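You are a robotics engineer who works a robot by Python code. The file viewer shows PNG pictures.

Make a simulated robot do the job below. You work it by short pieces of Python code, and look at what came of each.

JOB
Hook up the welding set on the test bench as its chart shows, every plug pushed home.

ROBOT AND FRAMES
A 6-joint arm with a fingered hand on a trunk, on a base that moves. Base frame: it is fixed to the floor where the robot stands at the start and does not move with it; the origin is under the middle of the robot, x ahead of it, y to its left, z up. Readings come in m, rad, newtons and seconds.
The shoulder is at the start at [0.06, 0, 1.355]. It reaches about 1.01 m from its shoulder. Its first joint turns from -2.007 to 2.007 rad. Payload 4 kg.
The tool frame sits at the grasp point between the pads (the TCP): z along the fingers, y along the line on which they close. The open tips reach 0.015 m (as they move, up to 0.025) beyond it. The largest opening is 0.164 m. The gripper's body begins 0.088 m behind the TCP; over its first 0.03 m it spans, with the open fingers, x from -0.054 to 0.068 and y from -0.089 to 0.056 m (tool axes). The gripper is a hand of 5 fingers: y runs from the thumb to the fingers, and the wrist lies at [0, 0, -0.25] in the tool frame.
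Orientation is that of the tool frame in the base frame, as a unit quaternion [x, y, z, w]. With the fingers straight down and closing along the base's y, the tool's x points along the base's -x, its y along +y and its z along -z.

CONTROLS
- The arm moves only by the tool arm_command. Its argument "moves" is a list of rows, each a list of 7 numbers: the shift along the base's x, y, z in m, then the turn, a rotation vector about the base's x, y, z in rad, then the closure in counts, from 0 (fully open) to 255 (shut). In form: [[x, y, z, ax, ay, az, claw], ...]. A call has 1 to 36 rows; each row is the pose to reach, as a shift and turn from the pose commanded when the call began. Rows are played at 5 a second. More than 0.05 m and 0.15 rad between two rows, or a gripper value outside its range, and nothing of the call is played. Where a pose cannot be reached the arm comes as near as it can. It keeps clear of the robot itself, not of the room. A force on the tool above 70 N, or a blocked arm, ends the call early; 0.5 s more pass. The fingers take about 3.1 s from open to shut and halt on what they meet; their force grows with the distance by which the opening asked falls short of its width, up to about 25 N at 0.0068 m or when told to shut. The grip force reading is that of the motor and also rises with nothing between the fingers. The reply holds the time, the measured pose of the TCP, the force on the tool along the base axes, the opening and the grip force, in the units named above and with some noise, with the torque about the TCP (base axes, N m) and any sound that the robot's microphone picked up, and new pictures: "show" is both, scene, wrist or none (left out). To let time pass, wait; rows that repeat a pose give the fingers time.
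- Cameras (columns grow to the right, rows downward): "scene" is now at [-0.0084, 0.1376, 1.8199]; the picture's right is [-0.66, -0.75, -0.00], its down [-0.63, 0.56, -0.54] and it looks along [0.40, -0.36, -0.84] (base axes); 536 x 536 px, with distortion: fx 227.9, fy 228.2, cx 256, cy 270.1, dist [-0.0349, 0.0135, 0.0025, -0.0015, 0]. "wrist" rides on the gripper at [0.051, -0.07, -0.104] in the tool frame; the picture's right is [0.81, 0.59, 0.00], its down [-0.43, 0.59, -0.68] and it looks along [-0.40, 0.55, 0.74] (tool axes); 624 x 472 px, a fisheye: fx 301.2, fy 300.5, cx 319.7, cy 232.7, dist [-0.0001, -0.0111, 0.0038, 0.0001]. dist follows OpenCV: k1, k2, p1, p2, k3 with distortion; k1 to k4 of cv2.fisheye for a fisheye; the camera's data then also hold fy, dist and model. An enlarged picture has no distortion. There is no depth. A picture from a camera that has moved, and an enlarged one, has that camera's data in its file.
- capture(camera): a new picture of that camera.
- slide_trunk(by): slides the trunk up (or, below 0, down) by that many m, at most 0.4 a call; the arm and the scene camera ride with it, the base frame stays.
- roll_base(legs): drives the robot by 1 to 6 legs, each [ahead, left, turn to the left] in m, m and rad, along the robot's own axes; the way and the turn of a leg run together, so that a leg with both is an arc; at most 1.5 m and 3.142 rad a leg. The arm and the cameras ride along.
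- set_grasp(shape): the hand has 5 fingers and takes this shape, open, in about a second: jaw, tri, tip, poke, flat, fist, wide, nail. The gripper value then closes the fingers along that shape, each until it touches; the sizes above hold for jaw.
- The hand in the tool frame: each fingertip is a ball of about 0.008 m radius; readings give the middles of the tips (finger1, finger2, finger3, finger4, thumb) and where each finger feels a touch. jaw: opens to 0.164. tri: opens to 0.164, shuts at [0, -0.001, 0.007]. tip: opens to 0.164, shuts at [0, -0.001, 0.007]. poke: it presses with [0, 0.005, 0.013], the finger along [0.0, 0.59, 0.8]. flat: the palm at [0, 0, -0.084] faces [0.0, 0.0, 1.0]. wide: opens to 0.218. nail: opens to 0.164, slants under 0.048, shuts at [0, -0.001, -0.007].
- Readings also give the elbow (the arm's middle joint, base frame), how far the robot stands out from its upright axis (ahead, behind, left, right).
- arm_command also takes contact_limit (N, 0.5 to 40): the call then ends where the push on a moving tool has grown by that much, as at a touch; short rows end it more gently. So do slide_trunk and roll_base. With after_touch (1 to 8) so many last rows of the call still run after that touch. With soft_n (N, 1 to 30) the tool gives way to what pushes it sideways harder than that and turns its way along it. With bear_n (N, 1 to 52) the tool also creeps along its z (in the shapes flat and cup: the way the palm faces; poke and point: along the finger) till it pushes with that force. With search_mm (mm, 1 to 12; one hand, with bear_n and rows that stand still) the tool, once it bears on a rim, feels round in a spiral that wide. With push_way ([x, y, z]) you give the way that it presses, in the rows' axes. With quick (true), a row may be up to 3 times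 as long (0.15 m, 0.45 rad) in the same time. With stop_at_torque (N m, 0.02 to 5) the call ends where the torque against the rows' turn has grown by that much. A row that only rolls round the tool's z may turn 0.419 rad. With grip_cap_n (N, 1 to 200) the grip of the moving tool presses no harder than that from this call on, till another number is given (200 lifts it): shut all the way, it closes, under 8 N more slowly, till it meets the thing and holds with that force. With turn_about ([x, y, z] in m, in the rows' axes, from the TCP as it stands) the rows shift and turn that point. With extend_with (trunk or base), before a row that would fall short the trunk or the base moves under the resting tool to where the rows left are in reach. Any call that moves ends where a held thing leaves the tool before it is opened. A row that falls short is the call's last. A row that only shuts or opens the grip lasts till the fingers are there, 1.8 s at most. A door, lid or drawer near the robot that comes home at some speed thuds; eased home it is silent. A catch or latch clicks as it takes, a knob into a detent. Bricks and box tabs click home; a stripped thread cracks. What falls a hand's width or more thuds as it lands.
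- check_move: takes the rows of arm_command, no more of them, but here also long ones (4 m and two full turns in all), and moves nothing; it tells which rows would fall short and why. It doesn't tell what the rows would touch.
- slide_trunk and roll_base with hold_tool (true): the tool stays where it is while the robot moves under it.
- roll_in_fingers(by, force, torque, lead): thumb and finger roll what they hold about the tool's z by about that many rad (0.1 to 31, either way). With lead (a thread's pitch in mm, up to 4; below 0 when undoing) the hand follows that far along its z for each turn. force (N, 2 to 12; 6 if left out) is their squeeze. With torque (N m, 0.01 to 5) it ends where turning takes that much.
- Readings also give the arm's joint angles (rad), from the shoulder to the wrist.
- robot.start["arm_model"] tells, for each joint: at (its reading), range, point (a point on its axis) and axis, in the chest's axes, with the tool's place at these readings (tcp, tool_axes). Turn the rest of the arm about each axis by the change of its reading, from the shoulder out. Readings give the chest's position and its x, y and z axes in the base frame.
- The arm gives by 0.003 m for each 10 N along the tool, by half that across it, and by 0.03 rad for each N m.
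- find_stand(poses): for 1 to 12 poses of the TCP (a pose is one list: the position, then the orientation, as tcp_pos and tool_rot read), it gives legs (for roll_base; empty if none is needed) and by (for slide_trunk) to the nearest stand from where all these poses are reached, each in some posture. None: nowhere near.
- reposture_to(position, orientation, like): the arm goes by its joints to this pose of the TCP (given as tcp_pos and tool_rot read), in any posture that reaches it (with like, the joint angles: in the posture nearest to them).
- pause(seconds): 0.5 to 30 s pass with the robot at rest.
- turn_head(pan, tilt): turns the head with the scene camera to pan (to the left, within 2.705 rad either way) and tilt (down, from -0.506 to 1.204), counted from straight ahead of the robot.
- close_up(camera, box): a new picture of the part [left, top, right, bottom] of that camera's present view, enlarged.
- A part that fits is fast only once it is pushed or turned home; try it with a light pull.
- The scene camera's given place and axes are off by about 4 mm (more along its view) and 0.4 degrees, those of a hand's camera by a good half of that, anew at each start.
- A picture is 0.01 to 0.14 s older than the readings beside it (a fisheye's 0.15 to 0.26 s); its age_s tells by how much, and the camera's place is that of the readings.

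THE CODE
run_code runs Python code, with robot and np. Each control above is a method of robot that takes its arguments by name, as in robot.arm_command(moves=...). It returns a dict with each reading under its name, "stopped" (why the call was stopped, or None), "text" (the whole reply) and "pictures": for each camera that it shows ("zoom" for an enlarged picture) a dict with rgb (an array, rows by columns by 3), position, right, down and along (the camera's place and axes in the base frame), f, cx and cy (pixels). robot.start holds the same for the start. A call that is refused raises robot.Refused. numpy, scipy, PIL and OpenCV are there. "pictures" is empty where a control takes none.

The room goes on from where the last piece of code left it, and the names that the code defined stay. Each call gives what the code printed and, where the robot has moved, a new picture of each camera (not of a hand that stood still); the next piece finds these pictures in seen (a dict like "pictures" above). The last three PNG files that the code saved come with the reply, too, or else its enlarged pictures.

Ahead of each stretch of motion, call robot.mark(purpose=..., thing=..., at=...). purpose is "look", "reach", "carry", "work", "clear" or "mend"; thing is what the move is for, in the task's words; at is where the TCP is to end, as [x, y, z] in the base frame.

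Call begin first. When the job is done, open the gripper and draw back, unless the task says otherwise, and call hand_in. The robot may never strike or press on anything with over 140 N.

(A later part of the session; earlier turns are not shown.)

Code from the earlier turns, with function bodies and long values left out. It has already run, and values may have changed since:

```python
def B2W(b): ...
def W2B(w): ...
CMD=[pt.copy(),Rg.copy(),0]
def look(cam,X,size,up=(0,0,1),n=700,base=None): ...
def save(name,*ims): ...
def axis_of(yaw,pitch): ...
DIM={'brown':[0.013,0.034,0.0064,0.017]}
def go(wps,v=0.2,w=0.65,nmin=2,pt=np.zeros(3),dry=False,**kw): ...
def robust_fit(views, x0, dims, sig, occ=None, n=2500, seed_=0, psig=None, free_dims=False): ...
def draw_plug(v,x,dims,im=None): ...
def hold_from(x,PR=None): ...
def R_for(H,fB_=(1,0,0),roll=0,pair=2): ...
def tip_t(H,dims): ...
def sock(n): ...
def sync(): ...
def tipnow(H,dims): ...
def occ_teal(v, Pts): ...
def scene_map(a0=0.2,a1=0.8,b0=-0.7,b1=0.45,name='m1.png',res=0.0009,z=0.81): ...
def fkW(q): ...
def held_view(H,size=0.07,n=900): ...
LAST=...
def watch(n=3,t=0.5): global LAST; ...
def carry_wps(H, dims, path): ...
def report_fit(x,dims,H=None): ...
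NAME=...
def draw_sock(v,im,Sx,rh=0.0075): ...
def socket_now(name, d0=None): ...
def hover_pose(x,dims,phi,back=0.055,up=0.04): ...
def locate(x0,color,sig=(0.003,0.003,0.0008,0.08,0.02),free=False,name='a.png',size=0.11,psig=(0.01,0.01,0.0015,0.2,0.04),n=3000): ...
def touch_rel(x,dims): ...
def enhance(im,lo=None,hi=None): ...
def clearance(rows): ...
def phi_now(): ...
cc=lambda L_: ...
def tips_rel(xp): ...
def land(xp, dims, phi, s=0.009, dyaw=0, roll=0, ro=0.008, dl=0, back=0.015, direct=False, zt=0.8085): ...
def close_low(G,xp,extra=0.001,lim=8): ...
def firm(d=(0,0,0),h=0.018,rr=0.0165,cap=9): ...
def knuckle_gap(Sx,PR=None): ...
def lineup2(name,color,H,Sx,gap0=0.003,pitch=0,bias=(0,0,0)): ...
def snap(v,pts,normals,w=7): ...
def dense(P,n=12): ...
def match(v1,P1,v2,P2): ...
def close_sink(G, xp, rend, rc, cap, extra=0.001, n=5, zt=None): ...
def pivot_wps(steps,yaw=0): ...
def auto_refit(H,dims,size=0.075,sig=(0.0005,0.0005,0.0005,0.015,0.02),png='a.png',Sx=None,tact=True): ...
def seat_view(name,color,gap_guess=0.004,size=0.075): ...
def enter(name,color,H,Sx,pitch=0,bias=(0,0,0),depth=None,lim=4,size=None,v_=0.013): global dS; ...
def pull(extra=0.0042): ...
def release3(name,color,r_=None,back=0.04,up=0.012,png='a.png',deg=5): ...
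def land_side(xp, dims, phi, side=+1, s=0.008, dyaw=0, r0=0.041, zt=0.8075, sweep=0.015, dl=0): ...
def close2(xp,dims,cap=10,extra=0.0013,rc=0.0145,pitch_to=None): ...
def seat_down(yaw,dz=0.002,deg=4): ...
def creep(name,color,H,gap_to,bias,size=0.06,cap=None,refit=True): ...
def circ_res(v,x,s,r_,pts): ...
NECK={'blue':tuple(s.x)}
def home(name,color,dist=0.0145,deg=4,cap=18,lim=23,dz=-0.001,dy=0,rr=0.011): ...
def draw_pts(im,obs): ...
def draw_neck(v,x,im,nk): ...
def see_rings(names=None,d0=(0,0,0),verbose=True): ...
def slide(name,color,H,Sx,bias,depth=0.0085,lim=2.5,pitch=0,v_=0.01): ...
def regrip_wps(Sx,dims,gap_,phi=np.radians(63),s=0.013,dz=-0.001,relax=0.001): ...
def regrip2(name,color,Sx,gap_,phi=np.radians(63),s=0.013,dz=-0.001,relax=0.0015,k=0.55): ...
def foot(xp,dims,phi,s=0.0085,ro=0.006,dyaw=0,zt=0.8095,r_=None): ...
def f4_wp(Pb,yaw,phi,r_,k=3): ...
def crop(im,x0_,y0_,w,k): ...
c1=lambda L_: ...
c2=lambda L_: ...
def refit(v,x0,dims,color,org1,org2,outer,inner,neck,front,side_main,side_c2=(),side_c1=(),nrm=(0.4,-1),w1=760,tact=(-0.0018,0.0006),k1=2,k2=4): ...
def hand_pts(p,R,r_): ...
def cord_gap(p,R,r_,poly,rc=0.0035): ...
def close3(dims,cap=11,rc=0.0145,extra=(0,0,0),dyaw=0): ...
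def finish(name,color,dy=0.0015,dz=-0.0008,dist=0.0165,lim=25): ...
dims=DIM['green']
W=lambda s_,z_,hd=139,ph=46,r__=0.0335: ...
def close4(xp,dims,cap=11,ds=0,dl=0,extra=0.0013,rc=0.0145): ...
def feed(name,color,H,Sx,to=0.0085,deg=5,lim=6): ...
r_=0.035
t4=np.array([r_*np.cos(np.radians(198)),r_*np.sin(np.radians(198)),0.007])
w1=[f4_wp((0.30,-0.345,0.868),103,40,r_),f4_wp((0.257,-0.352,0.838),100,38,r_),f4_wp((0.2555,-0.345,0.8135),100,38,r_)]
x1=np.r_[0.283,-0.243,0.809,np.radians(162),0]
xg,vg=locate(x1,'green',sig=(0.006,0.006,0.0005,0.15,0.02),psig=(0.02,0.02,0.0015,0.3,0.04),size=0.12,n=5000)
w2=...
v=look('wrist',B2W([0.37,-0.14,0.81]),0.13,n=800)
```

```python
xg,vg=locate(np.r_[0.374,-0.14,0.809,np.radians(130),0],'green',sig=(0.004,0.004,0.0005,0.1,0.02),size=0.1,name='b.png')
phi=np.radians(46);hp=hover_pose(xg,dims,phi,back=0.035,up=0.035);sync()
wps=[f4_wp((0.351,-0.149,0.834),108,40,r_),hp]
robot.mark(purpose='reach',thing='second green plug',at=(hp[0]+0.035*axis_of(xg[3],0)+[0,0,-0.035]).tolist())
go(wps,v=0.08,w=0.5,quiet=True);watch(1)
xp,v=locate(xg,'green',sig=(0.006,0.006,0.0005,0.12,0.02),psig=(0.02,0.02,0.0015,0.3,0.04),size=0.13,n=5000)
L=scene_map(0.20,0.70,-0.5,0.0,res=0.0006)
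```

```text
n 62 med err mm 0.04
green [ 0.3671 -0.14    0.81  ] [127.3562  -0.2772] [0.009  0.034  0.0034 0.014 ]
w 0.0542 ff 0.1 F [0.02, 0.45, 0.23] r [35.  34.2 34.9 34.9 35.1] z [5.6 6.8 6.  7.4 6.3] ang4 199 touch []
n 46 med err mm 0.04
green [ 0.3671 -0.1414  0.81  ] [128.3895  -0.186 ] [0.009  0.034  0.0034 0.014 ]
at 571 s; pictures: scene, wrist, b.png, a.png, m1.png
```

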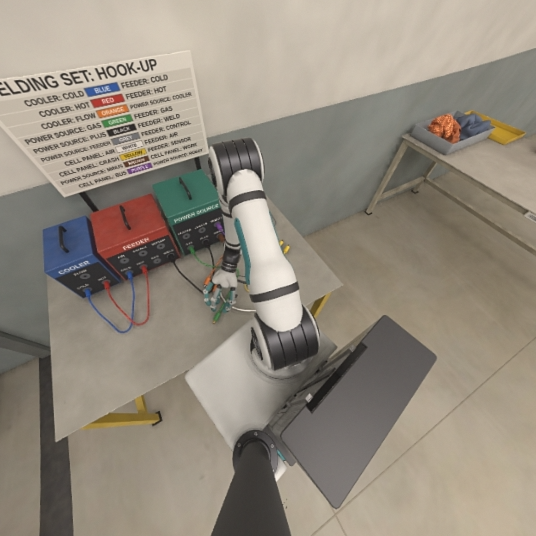

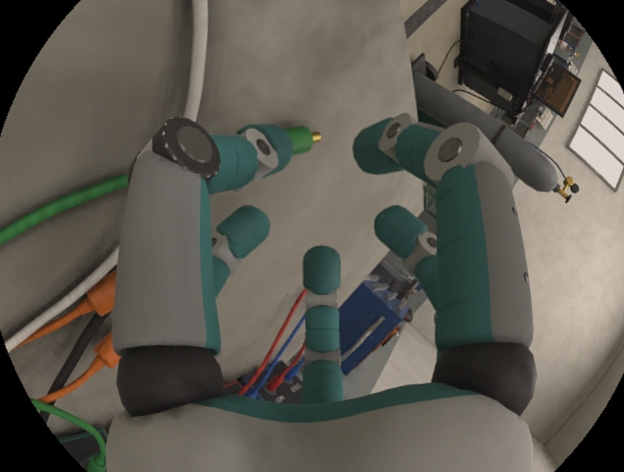

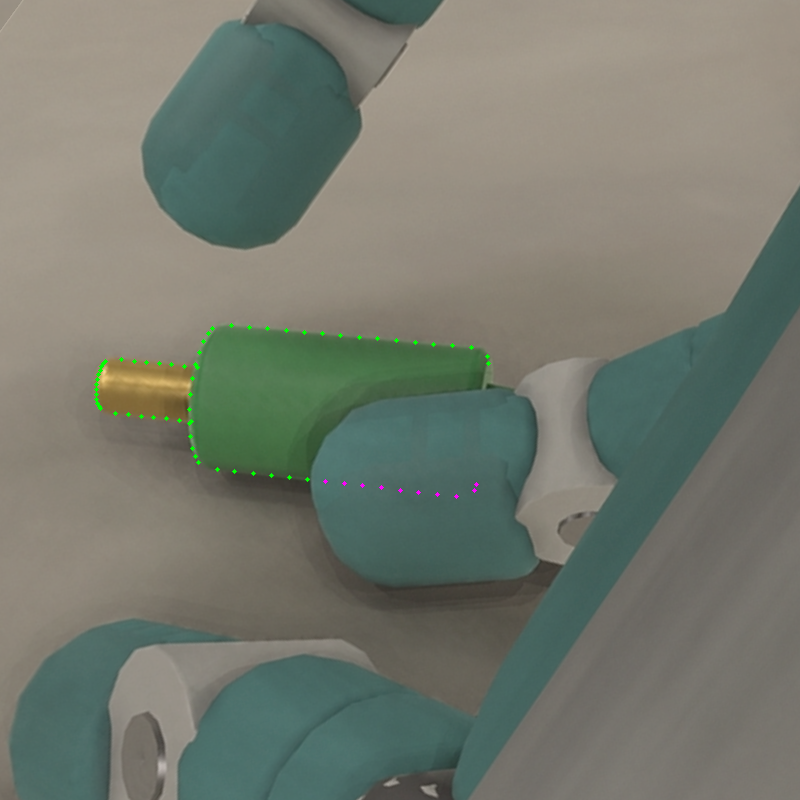

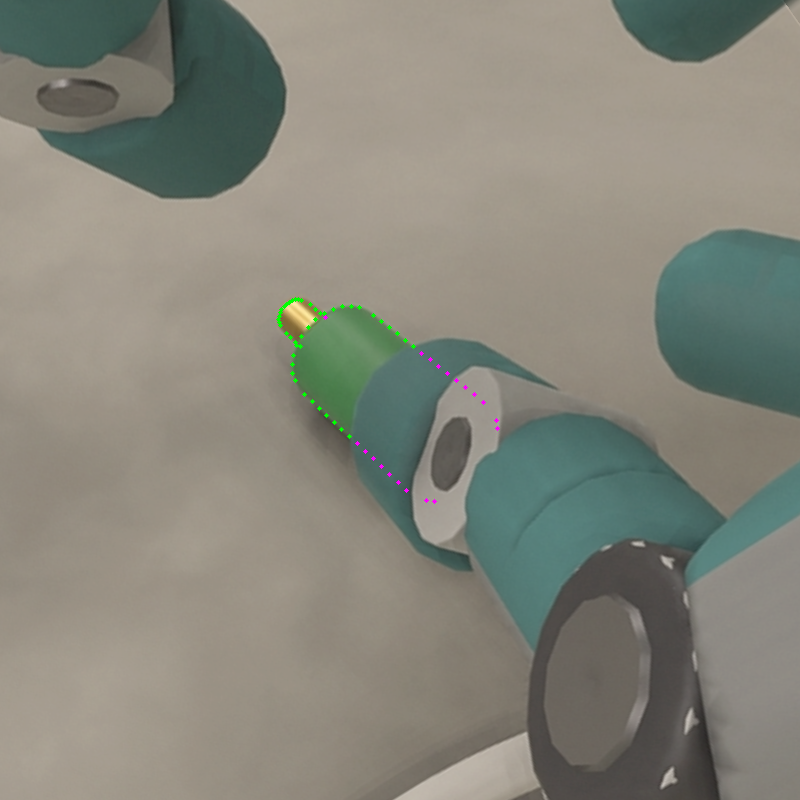

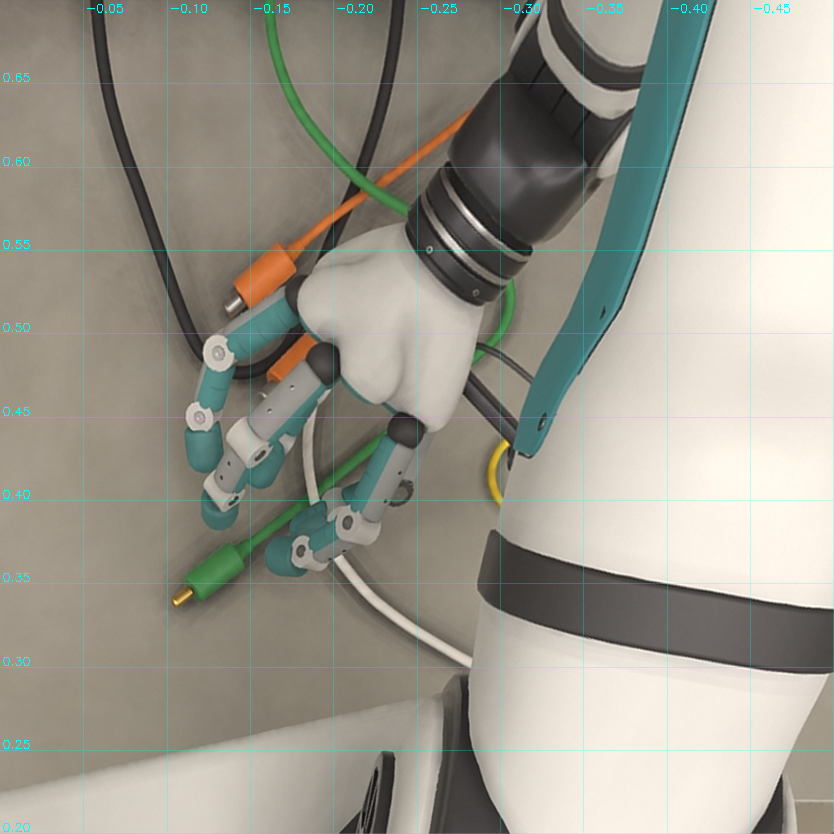

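```python
phi=np.radians(45)
G=land(xp,dims,phi,s=0.0085,ro=0.006,zt=0.8075)
close4(xp,dims,cap=11);touch_rel(xp,dims)
H=hold_from(xp);v,x0=held_view(H,size=0.07,n=900);x1=x0.copy();x1[:3]+=0.0025*W2B(axis_of(x0[3],0))
xm,_,im=robust_fit([v],x1,dims,(0.0015,0.0015,0.0008,0.04,0.04),occ=occ_teal,psig=(0.003,0.003,0.0015,0.1,0.1),n=1500);H=report_fit(xm,dims);touch_rel(xm,dims);save('a.png',draw_neck(v,xm,draw_plug(v,xm,dims,enhance(im[0])),NECK['green']))
```

```text
STOPPED stopped in row 4: the force on the tool changed by as much as was asked; the commanded pose now lies on the row's line, as far along as the tool got
tips (s,l,z) [[4.4, -19.4, 810.2], [4.7, 18.8, 809.7]] r [32.5 33.8 33.3 32.6 33. ] F [0.5, 0.2, 0.7] touch z [None, None, None, None, np.float64(800.5)]
w 0.0272 ff 7.6 F [0.09, -0.36, 0.15] r [ 9.9  8.7 10.4 21.8 21.2] z [2.3 3.1 3.3 5.2 5.4] ang4 186 touch [0, 0, 0, 1, 1]
tips (s,l,z) [[11.2, -18.3, 810.9], [9.3, 9.7, 808.6]] r [ 9.9  8.7 10.4 21.8 21.2] F [-0.5, -0.1, 0.1] touch z [None, None, None, np.float64(810.9), np.float64(810.4)]
tips (s,l,u) [[19.8, 7.7, 13.7], [26.1, -2.4, 18.9], [21.4, -12.4, 13.8], [11.2, -18.3, 0.8], [9.3, 9.7, -1.4]]
touch (s,l,u) [None, None, None, [10.4, -13.0, 0.9], [10.3, 4.8, 0.3]]
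n 9 med err mm 0.02
plug [ 0.3664 -0.1357  0.8115] [129.2805  -3.576 ] tips s [14.4 20.2 15.6  6.1  4.8] radial [16.7 18.7 16.4 15.4 12.9] phi_eff 49
tips (s,l,u) [[14.4, 10.5, 13.0], [20.2, 0.2, 18.7], [15.6, -9.7, 13.3], [6.1, -15.4, -0.3], [4.8, 12.6, -2.6]]
touch (s,l,u) [None, None, None, [5.4, -10.1, -0.3], [5.6, 7.8, -0.8]]
at 577 s; pictures: scene, wrist, a.png
```

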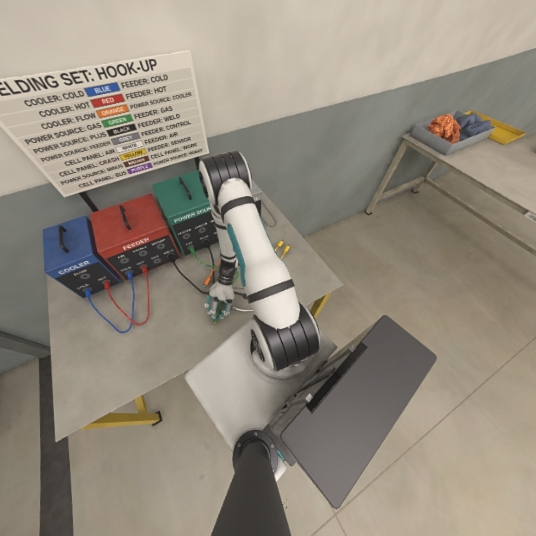

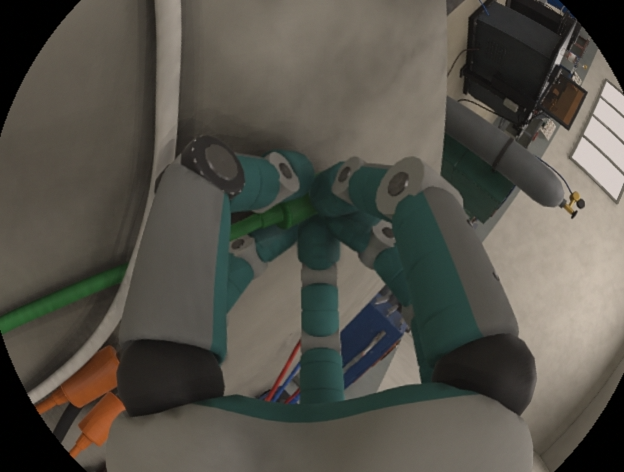

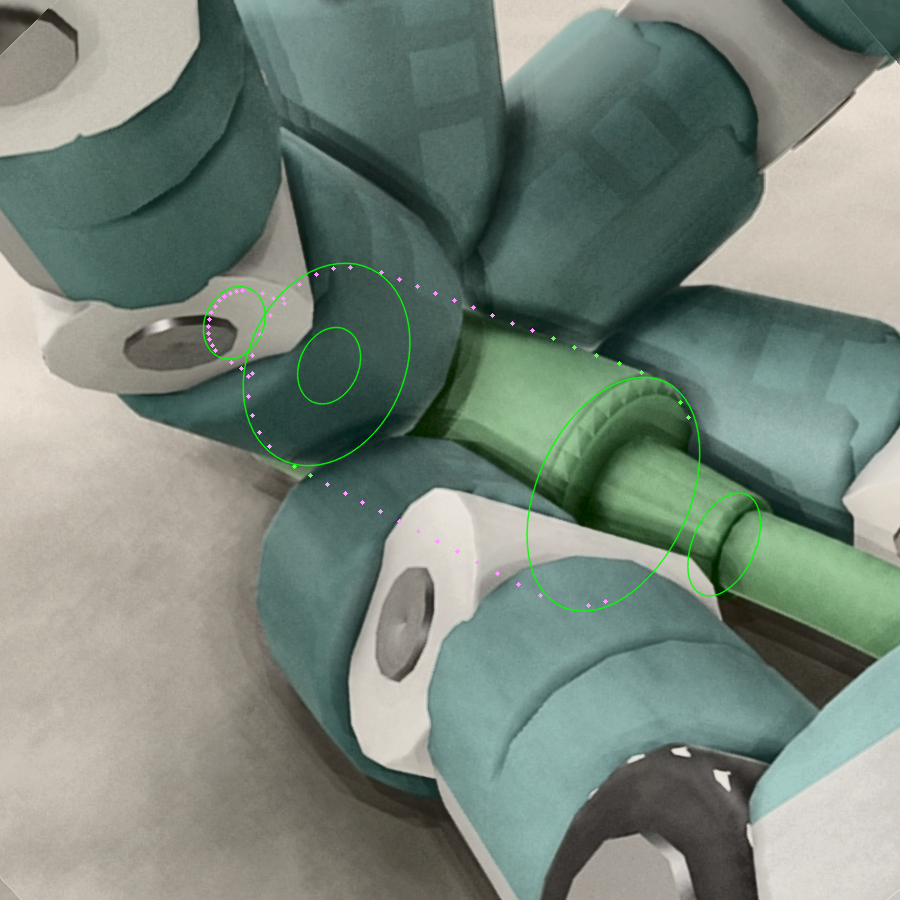

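```python
sync();dSg=np.array([-0.001,0.0042,0.0014]);P0=sock('f_gas')+dSg+[-0.048-0.014,0,0]
wps=carry_wps(H,dims,[(xm[:3]+[-0.004,0.012,0.012],127,-3),([0.385,-0.06,0.84],100,-2),([0.45,-0.005,0.852],58,-2),([0.535,0.012,0.858],22,-2),([0.605,0.009,0.858],3,-1),(P0,0,0)])
rows=go(wps,v=0.11,w=0.5,pt=H[0],dry=True);print(clearance(rows)[2:].min(0),len(rows));t=robot.check_move(moves=rows[:36].tolist())['text'];print(t[:30])
if t.startswith('every'):
    robot.mark(purpose='carry',thing='green plug to '+NAME['f_gas'],at=wps[-1][0].tolist())
    go(wps,v=0.11,w=0.5,pt=H[0],quiet=True);watch(1)
    Sx=socket_now('f_gas',dSg);print('e',tipnow(H,dims)-Sx,knuckle_gap(Sx),phi_now())
    v,x0=held_view(H,size=0.06,n=1000);E=enhance(v['rgb'])
    save('a.png',draw_sock(v,draw_neck(v,x0,draw_plug(v,x0,dims,E),NECK['green']),Sx,0.0042));save('b.png',crop(E,600,400,380,2),crop(E,180,440,190,4))
    L=scene_map(0.2,0.8,-0.7,0.45)
```

```text
rows 26 maxerr 7.61522894408236e-06 margins [1.6166 1.166  0.1959 0.4722 0.5222 2.2862] min|q6| 0.612333256258031 end [-0.3037  0.9712  1.8747  0.7311 -0.6123  0.3675]
[0.017  0.0185] 26
every row is in reach
fingerti
w 0.0253 ff 7.8 F [-1.22, -0.83, -0.31] r [ 9.1  7.6  8.9 22.3 20.4] z [3.2 2.8 2.2 4.2 5.3] ang4 182 touch [0, 0, 0, 1, 1]
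rings shift [-0.0012  0.0045  0.0014] {'f_hot': (55, 0.24), 'f_control': (66, 0.1)}
own ring [-0.0012  0.0048  0.0016] [(26, 0.02)]
e [-0.016   0.0005 -0.0017] [38.1 28.8 38.3 46.5 47.1] 48.38775847260411
at 583 s; pictures: scene, wrist, a.png, b.png, m1.png
```

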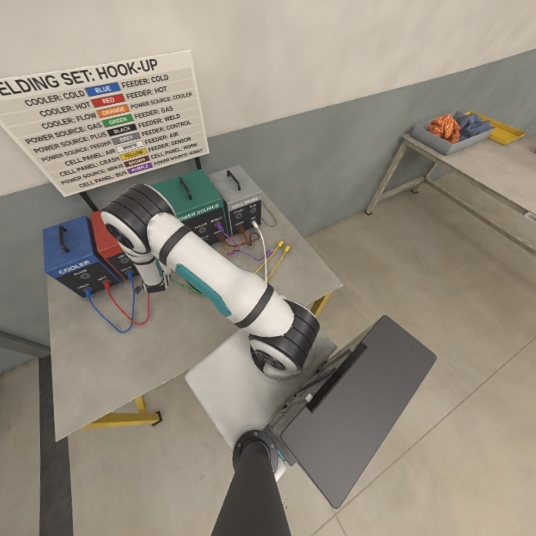

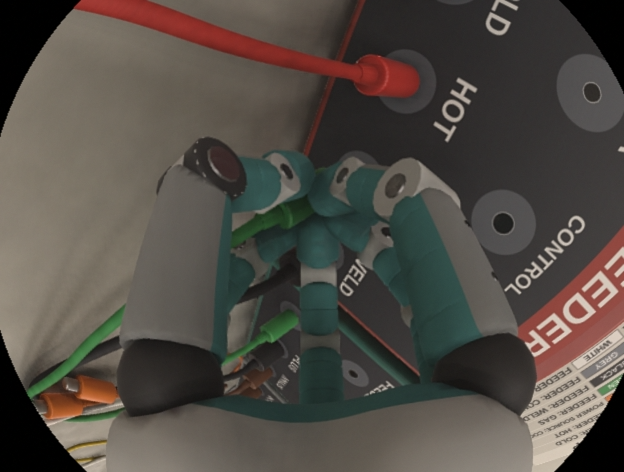

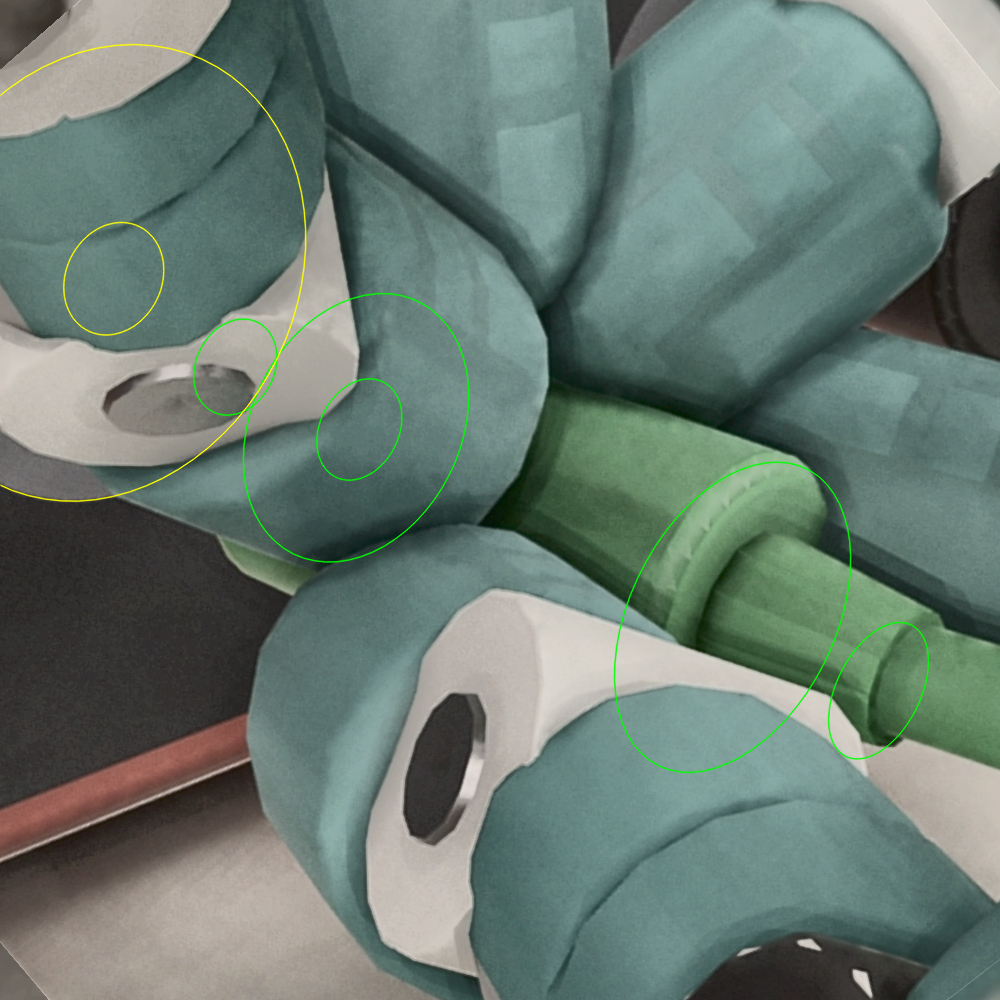

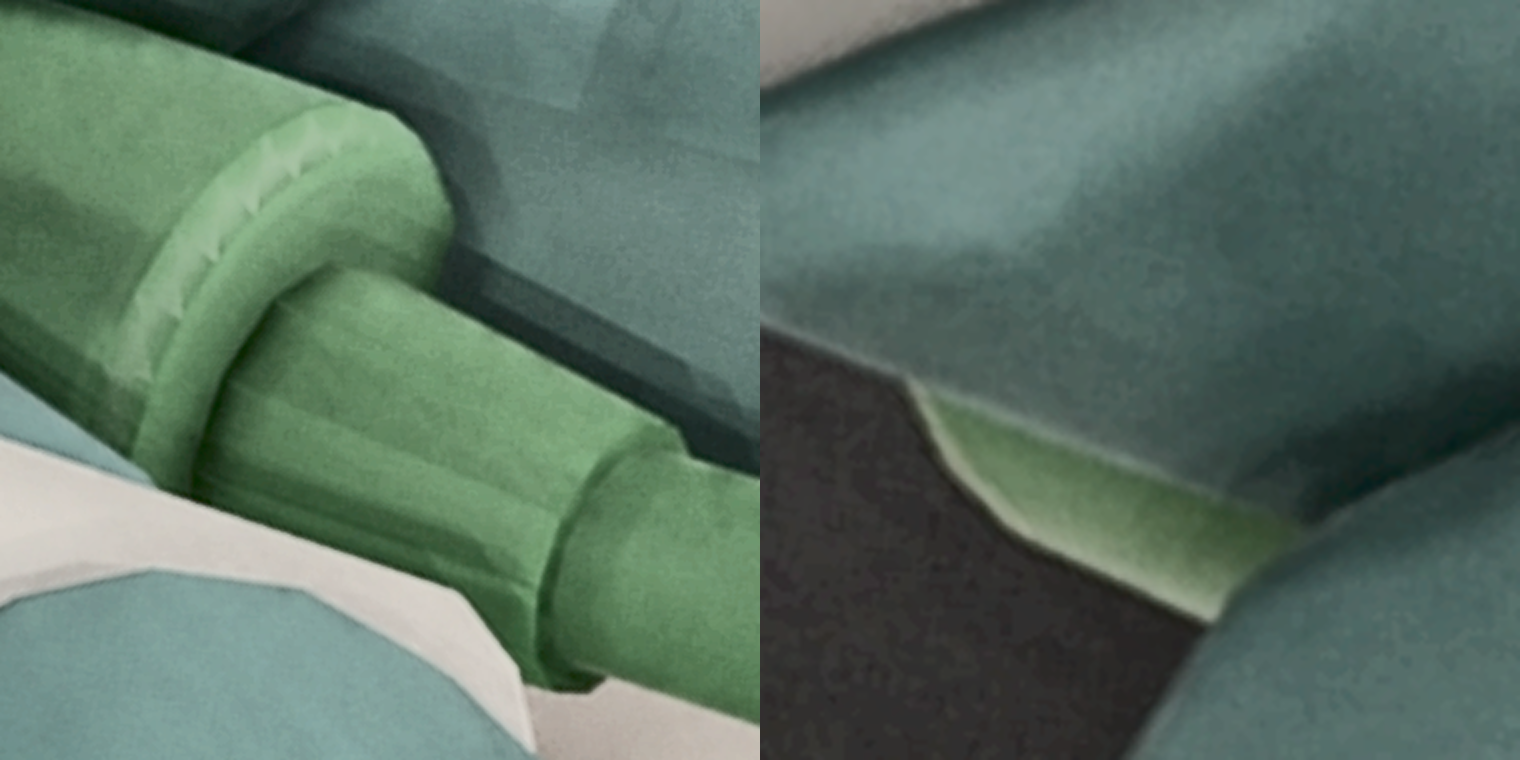

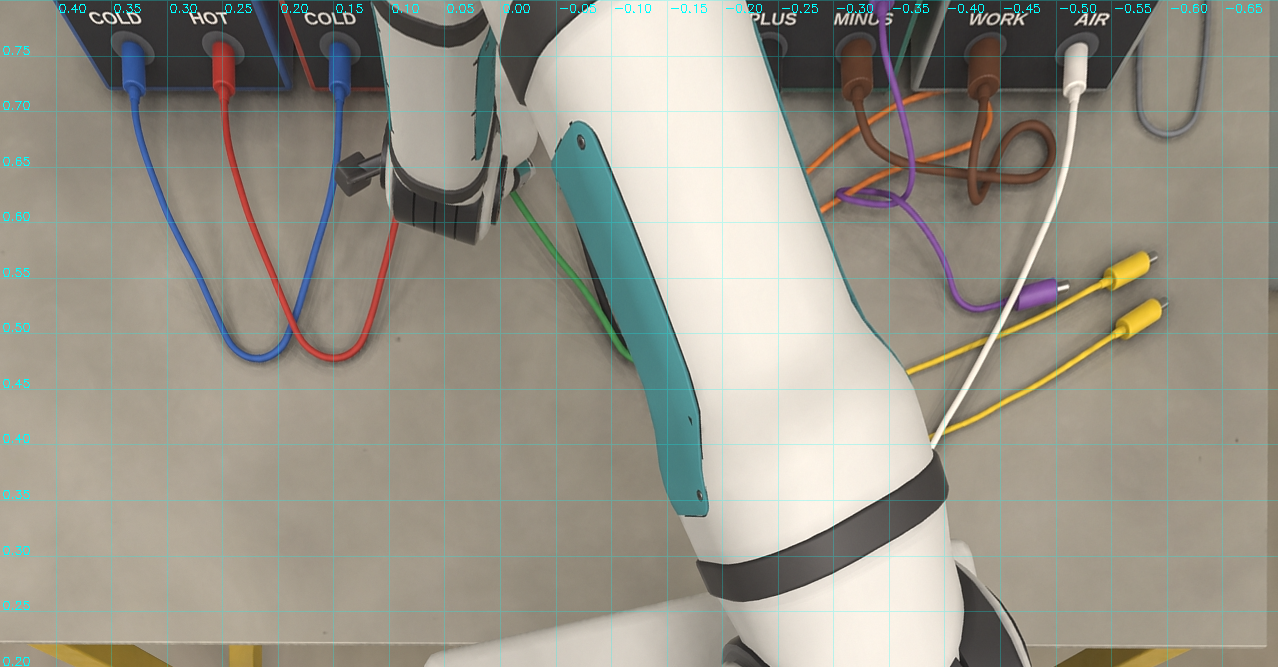

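```python
vv=look('wrist',B2W([0.50,-0.15,0.81]),0.22,n=1000);save('c.png',enhance(vv['rgb']))
x,H=refit(v,x0,dims,'green',(600,400),(180,440),
 outer=[(350,103),(305,108),(260,135),(210,178),(165,232),(130,295),(108,355)],
 inner=[(340,155),(295,180),(250,218),(210,265),(175,325),(150,385),(135,445),(440,175),(453,225),(442,275)],
 neck=[(668,425),(635,428),(600,460),(568,510),(545,570),(533,630),(540,680),(585,693),(685,448)],
 front=[(912,395),(935,450),(965,495),(1005,532)],side_c2=[(1060,558),(1130,590),(1200,620)],
 side_main=[(580,390),(620,402),(660,414),(700,426),(745,441)])
```

```text
rms 1.08 sd [0.0004 0.0004 0.0003 0.0071 0.0052]
plug [0.652  0.0087 0.8549] [9.9211 1.0806] tips s [16.  19.5 12.7  3.   7.4] radial [14.  17.8 16.2 16.8 12.6] phi_eff 46
tips (s,l,u) [[16.0, 8.1, 11.4], [19.5, -1.4, 17.8], [12.7, -9.6, 13.1], [3.0, -16.8, 1.3], [7.4, 12.5, -1.8]]
touch (s,l,u) [None, None, None, [3.2, -10.3, 0.4], [6.4, 6.3, -0.2]]
tip-S [-0.0165  0.0078 -0.0008]
at 583 s; pictures: c.png, a.png
```

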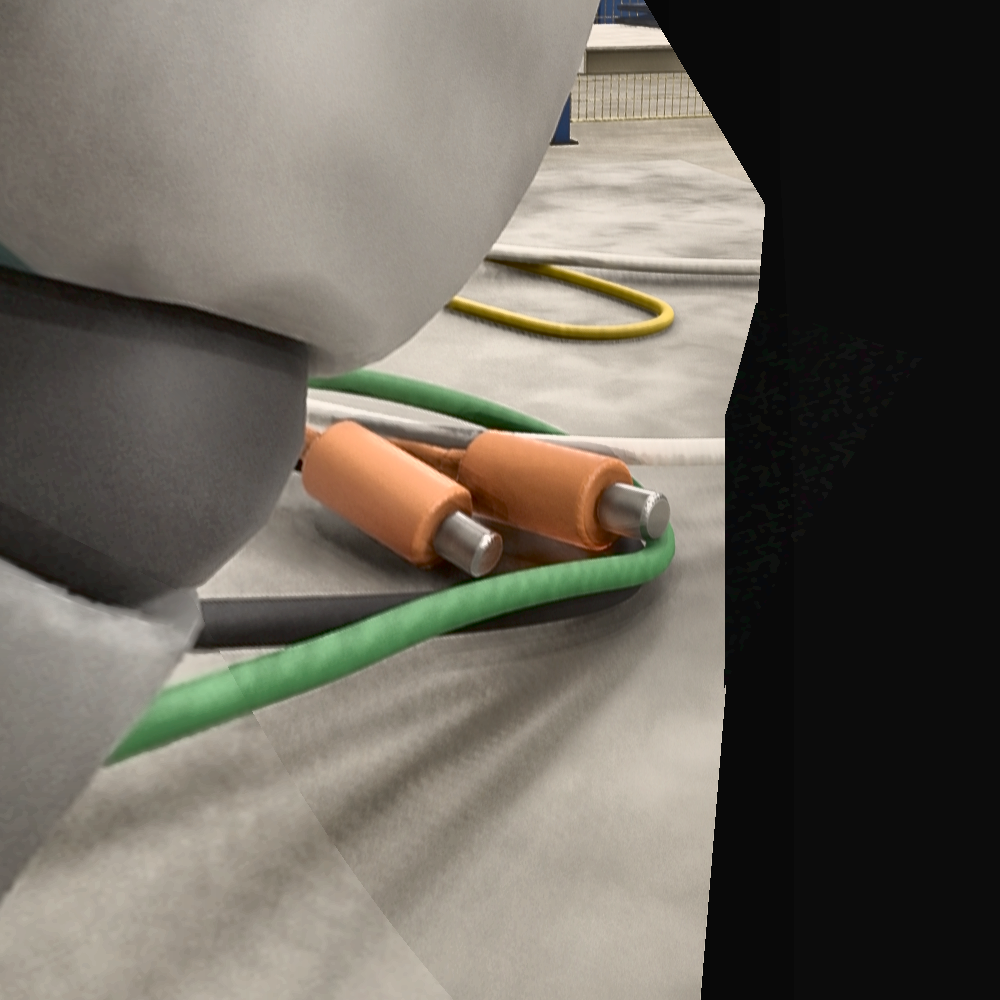

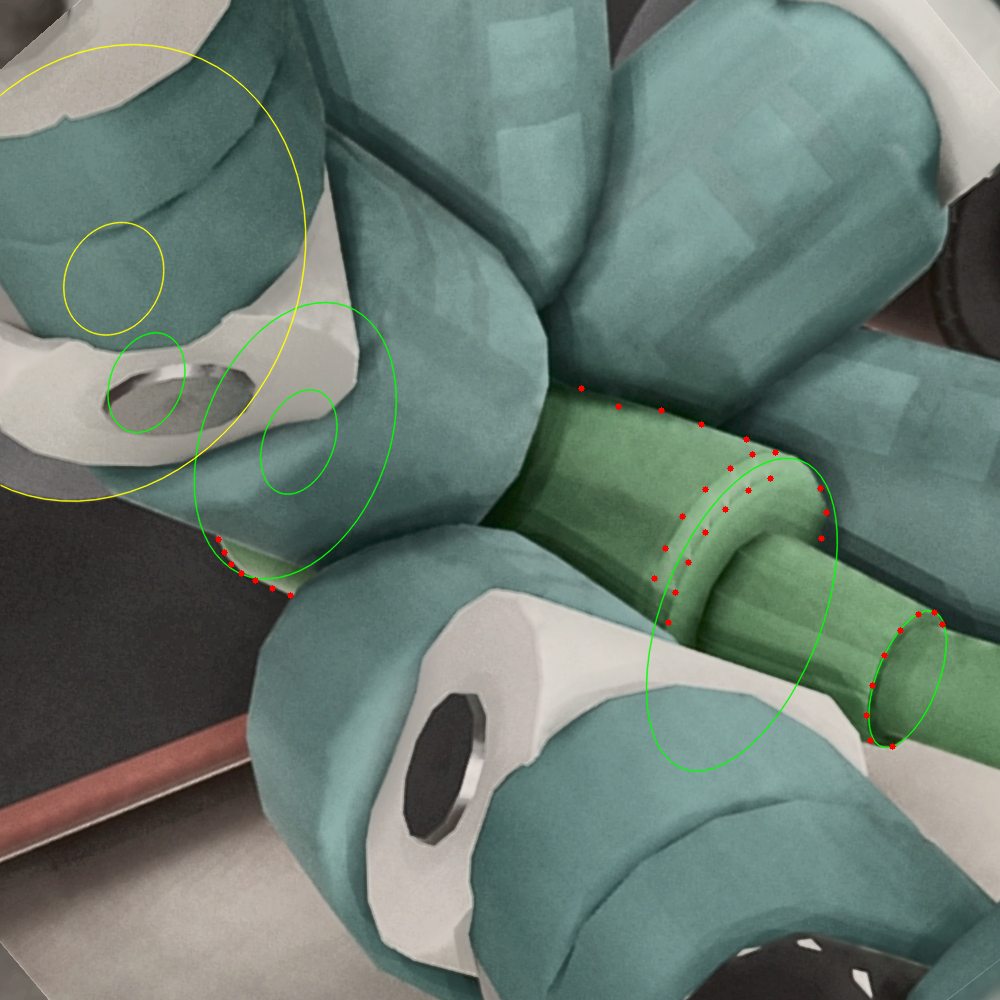

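```python
def lineup3(name,color,H,Sx,gap0=0.003,pitch=0,yaw=0,bias=(0,0,0),org1=(600,400),org2=(170,440)):
    dims=DIM[color];Ri=R_for(H,W2B(axis_of(np.radians(yaw),np.radians(pitch))));tt=tip_t(H,dims);sync()
    w=lambda t:(B2W(t+np.array(bias))-Ri@tt,Ri,CMD[2])
    robot.mark(purpose='work',thing='%s plug into %s'%(color,NAME[name]),at=w(Sx+[dims[3],0,0])[0].tolist())
    go([w(Sx+[-gap0-0.003,0,0]),w(Sx+[-gap0,0,0])],v=0.035,w=0.25,pt=tt,quiet=True);watch(1)
    Sx=socket_now(name);print('e',tipnow(H,dims)-Sx-np.array(bias),knuckle_gap(Sx),phi_now())
    v,x0=held_view(H,size=0.06,n=1000);E=enhance(v['rgb']);im=draw_plug(v,x0,dims,E)
    if color in NECK:im=draw_neck(v,x0,im,NECK[color])
    save('b.png',draw_sock(v,im,Sx,dims[2]+0.0008));save('c.png',crop(E,*org1,380,2),crop(E,*org2,190,4));return Sx,v,x0
dS=Sx-sock('f_gas');bias=np.zeros(3)
Sx,v,x0=lineup3('f_gas','green',H,Sx,gap0=0.003,pitch=2,yaw=4)
```

```text
w 0.0252 ff 7.2 F [-0.7, -0.55, -0.45] r [ 9.1  7.6  8.9 22.6 20.4] z [3.2 2.8 2.2 5.9 5.3] ang4 187 touch [0, 0, 0, 1, 1]
rings shift [-0.0015  0.0027  0.0014] {'f_hot': (55, 0.17), 'f_control': (72, 0.07)}
own ring [-0.0016  0.0031  0.0016] [(33, 0.02)]
e [-0.0039 -0.0004 -0.0007] [25.3 18.  27.3 35.8 33.7] 49.08462815635853
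at 585 s; pictures: scene, wrist, b.png, c.png
```

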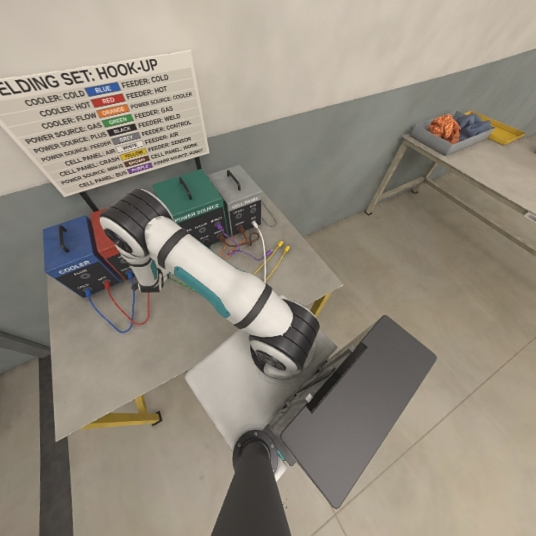

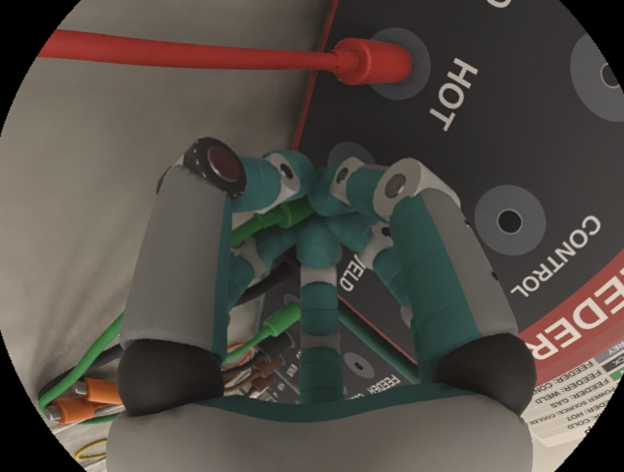

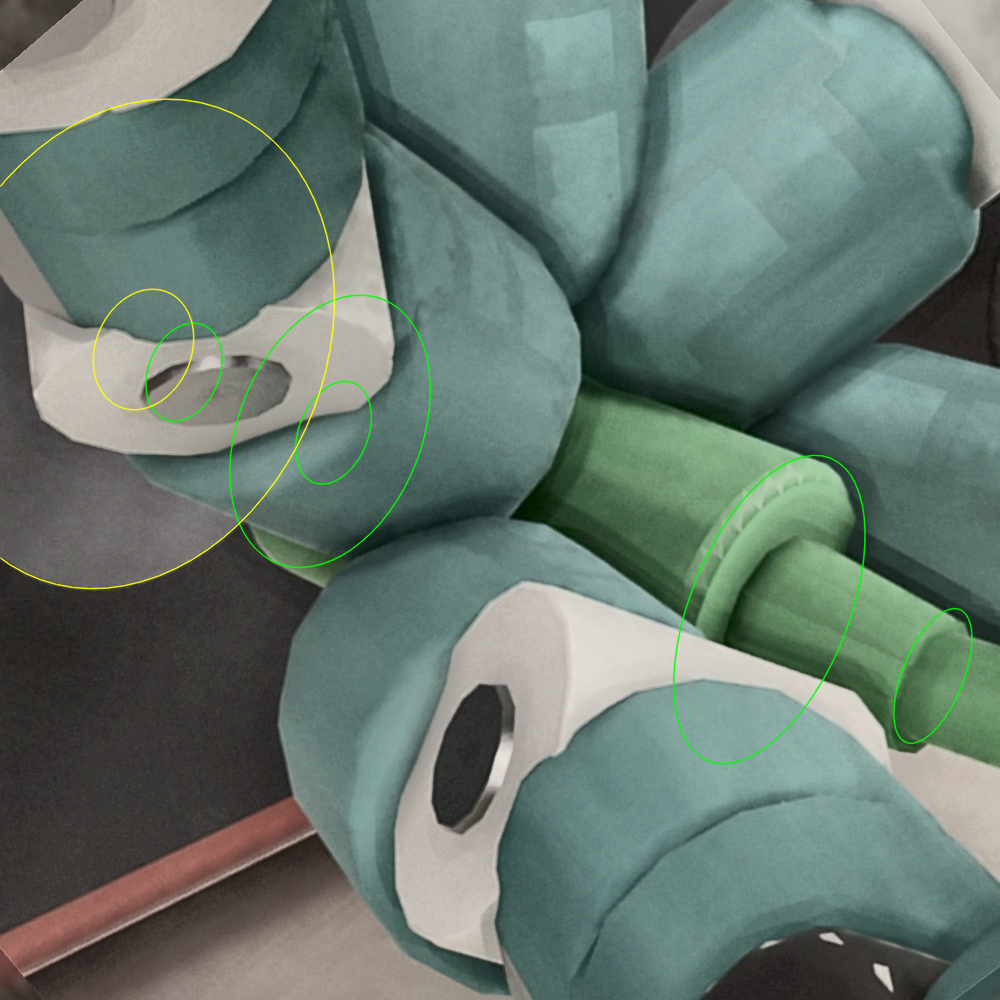

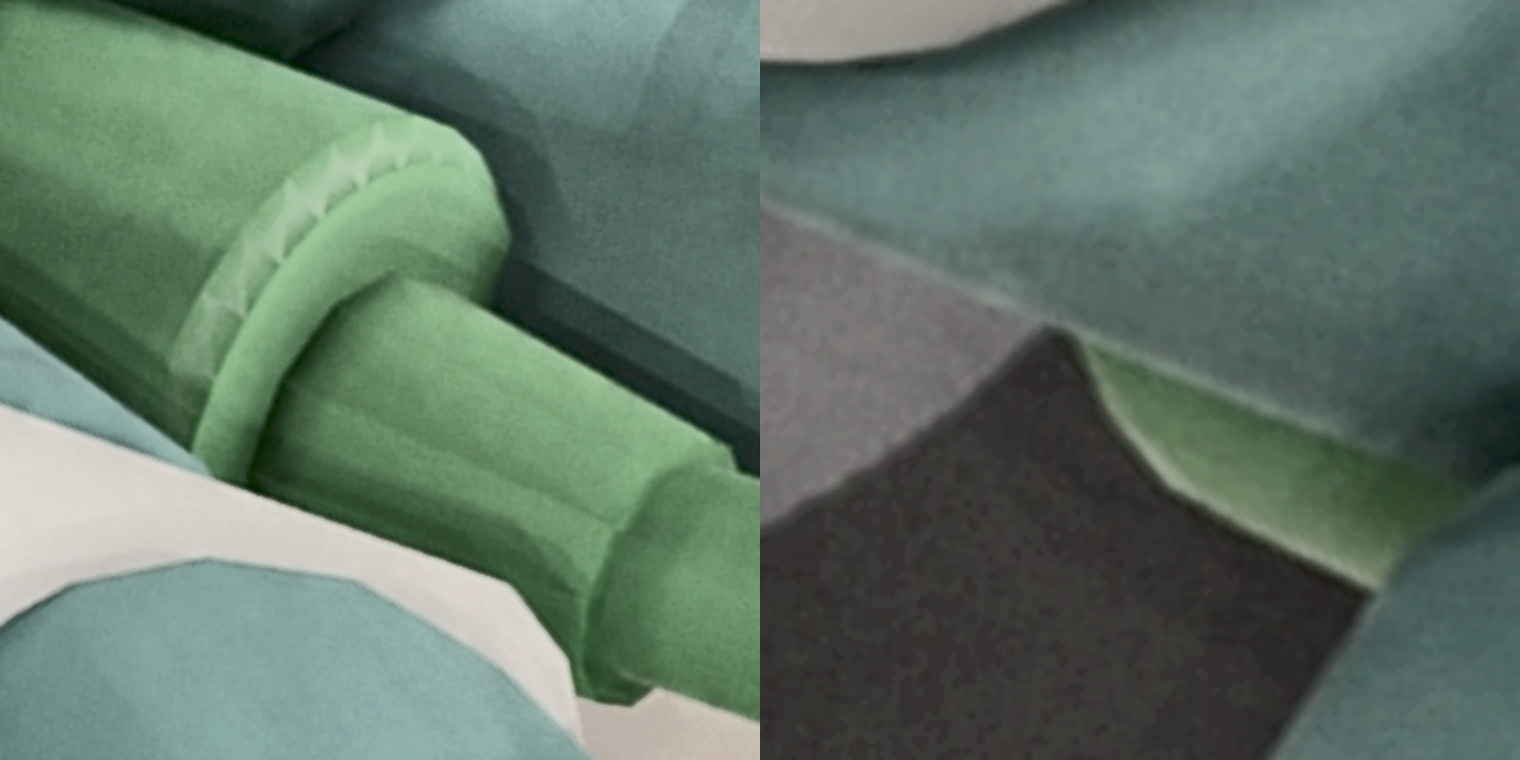

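```python
x,H=refit(v,x0,dims,'green',(600,400),(170,440),
 outer=[(410,116),(365,120),(320,148),(272,190),(228,245),(190,310),(168,365)],
 inner=[(425,163),(380,175),(325,212),(280,262),(240,320),(212,385),(195,445),(495,185),(510,235),(497,280)],
 neck=[(720,442),(688,443),(650,475),(618,525),(592,585),(582,640),(588,692),(632,705),(735,462)],
 front=[(1078,345),(1100,400),(1130,445),(1168,488)],side_c2=[(1230,522),(1300,556),(1365,587)],
 side_main=[(610,386),(650,400),(700,418),(740,433),(780,449)])
dS=Sx-sock('f_gas')
Sx,v=slide('f_gas','green',H,Sx,bias,depth=0.0065,lim=3,pitch=2,v_=0.012);dS=Sx-sock('f_gas')
if (tipnow(H,dims)-Sx)[0]>0.004 and abs(W2B(LAST['mean force'])[0])<2.5:
    Sx,g_=feed('f_gas','green',H,Sx,deg=4);print('gap',g_);dS=Sx-sock('f_gas')
```

```text
rms 0.98 sd [0.0003 0.0004 0.0002 0.0071 0.0051]
plug [0.6636 0.0036 0.8537] [4.3295 2.8408] tips s [16.2 19.8 13.   3.3  7.5] radial [14.1 18.  16.5 15.7 12.4] phi_eff 46
tips (s,l,u) [[16.2, 8.0, 11.5], [19.8, -1.3, 18.0], [13.0, -9.6, 13.5], [3.3, -15.7, -0.6], [7.5, 12.3, -1.6]]
touch (s,l,u) [None, None, None, [3.6, -10.6, -0.6], [7.4, 6.4, -0.4]]
tip-S [-0.004  -0.0002 -0.0005]
e [-0.004  -0.0002 -0.0005] F [-1.9325 -0.5249  0.5   ]
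w 0.0236 ff 10.9 F [-2.74, -0.67, 0.85] r [ 8.3  7.5 10.1 21.3 20.4] z [1.9 3.1 3.1 4.  5.3] ang4 183 touch [0, 0, 0, 1, 1]
rings shift [-0.0019  0.005   0.0022] {'f_hot': (55, 0.07), 'f_control': (59, 0.23)}
own ring [-0.0019  0.0052  0.0022] [(29, 0.02)]
tip-S if unmoved in hand [0.0049 0.001  0.0014] finger gaps [18.6  9.1 17.9 27.  24.8]
at 587 s; pictures: scene, wrist, a.png
```

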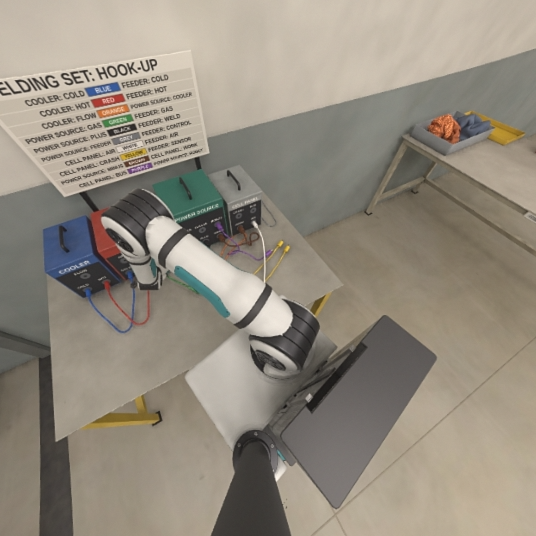

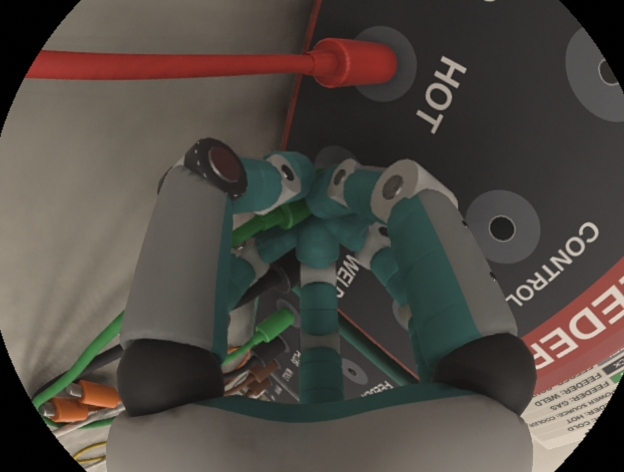

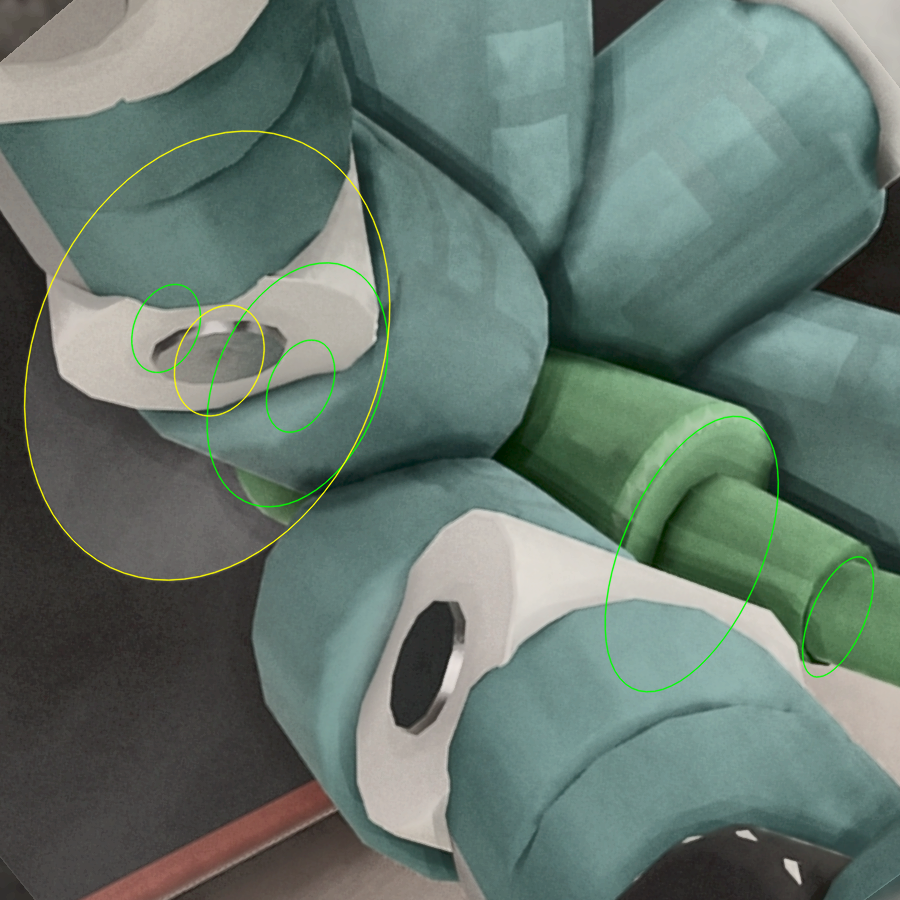

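```python
Sx,g_=feed('f_gas','green',H,Sx,deg=3,to=0.0092,lim=5.5);print('gap',g_);dS=Sx-sock('f_gas')
```

```text
w 0.0244 ff 10.4 F [-5.98, 0.65, 0.38] r [ 8.3  7.5 10.1 20.4 20.4] z [1.9 3.1 3.1 4.5 5.3] ang4 183 touch [0, 0, 0, 1, 1]
rings shift [-0.0012  0.0039  0.0016] {'f_hot': (55, 0.06), 'f_control': (56, 0.27)}
own ring [-0.0013  0.004   0.0014] [(22, 0.02)]
gaps [13.9  5.5 13.3 21.2 19.5] phi 51.75266672821179 rear-S [-0.0377 -0.0026 -0.0014]
gap 0.0036889215803262154
at 589 s; pictures: scene, wrist, b.png
```

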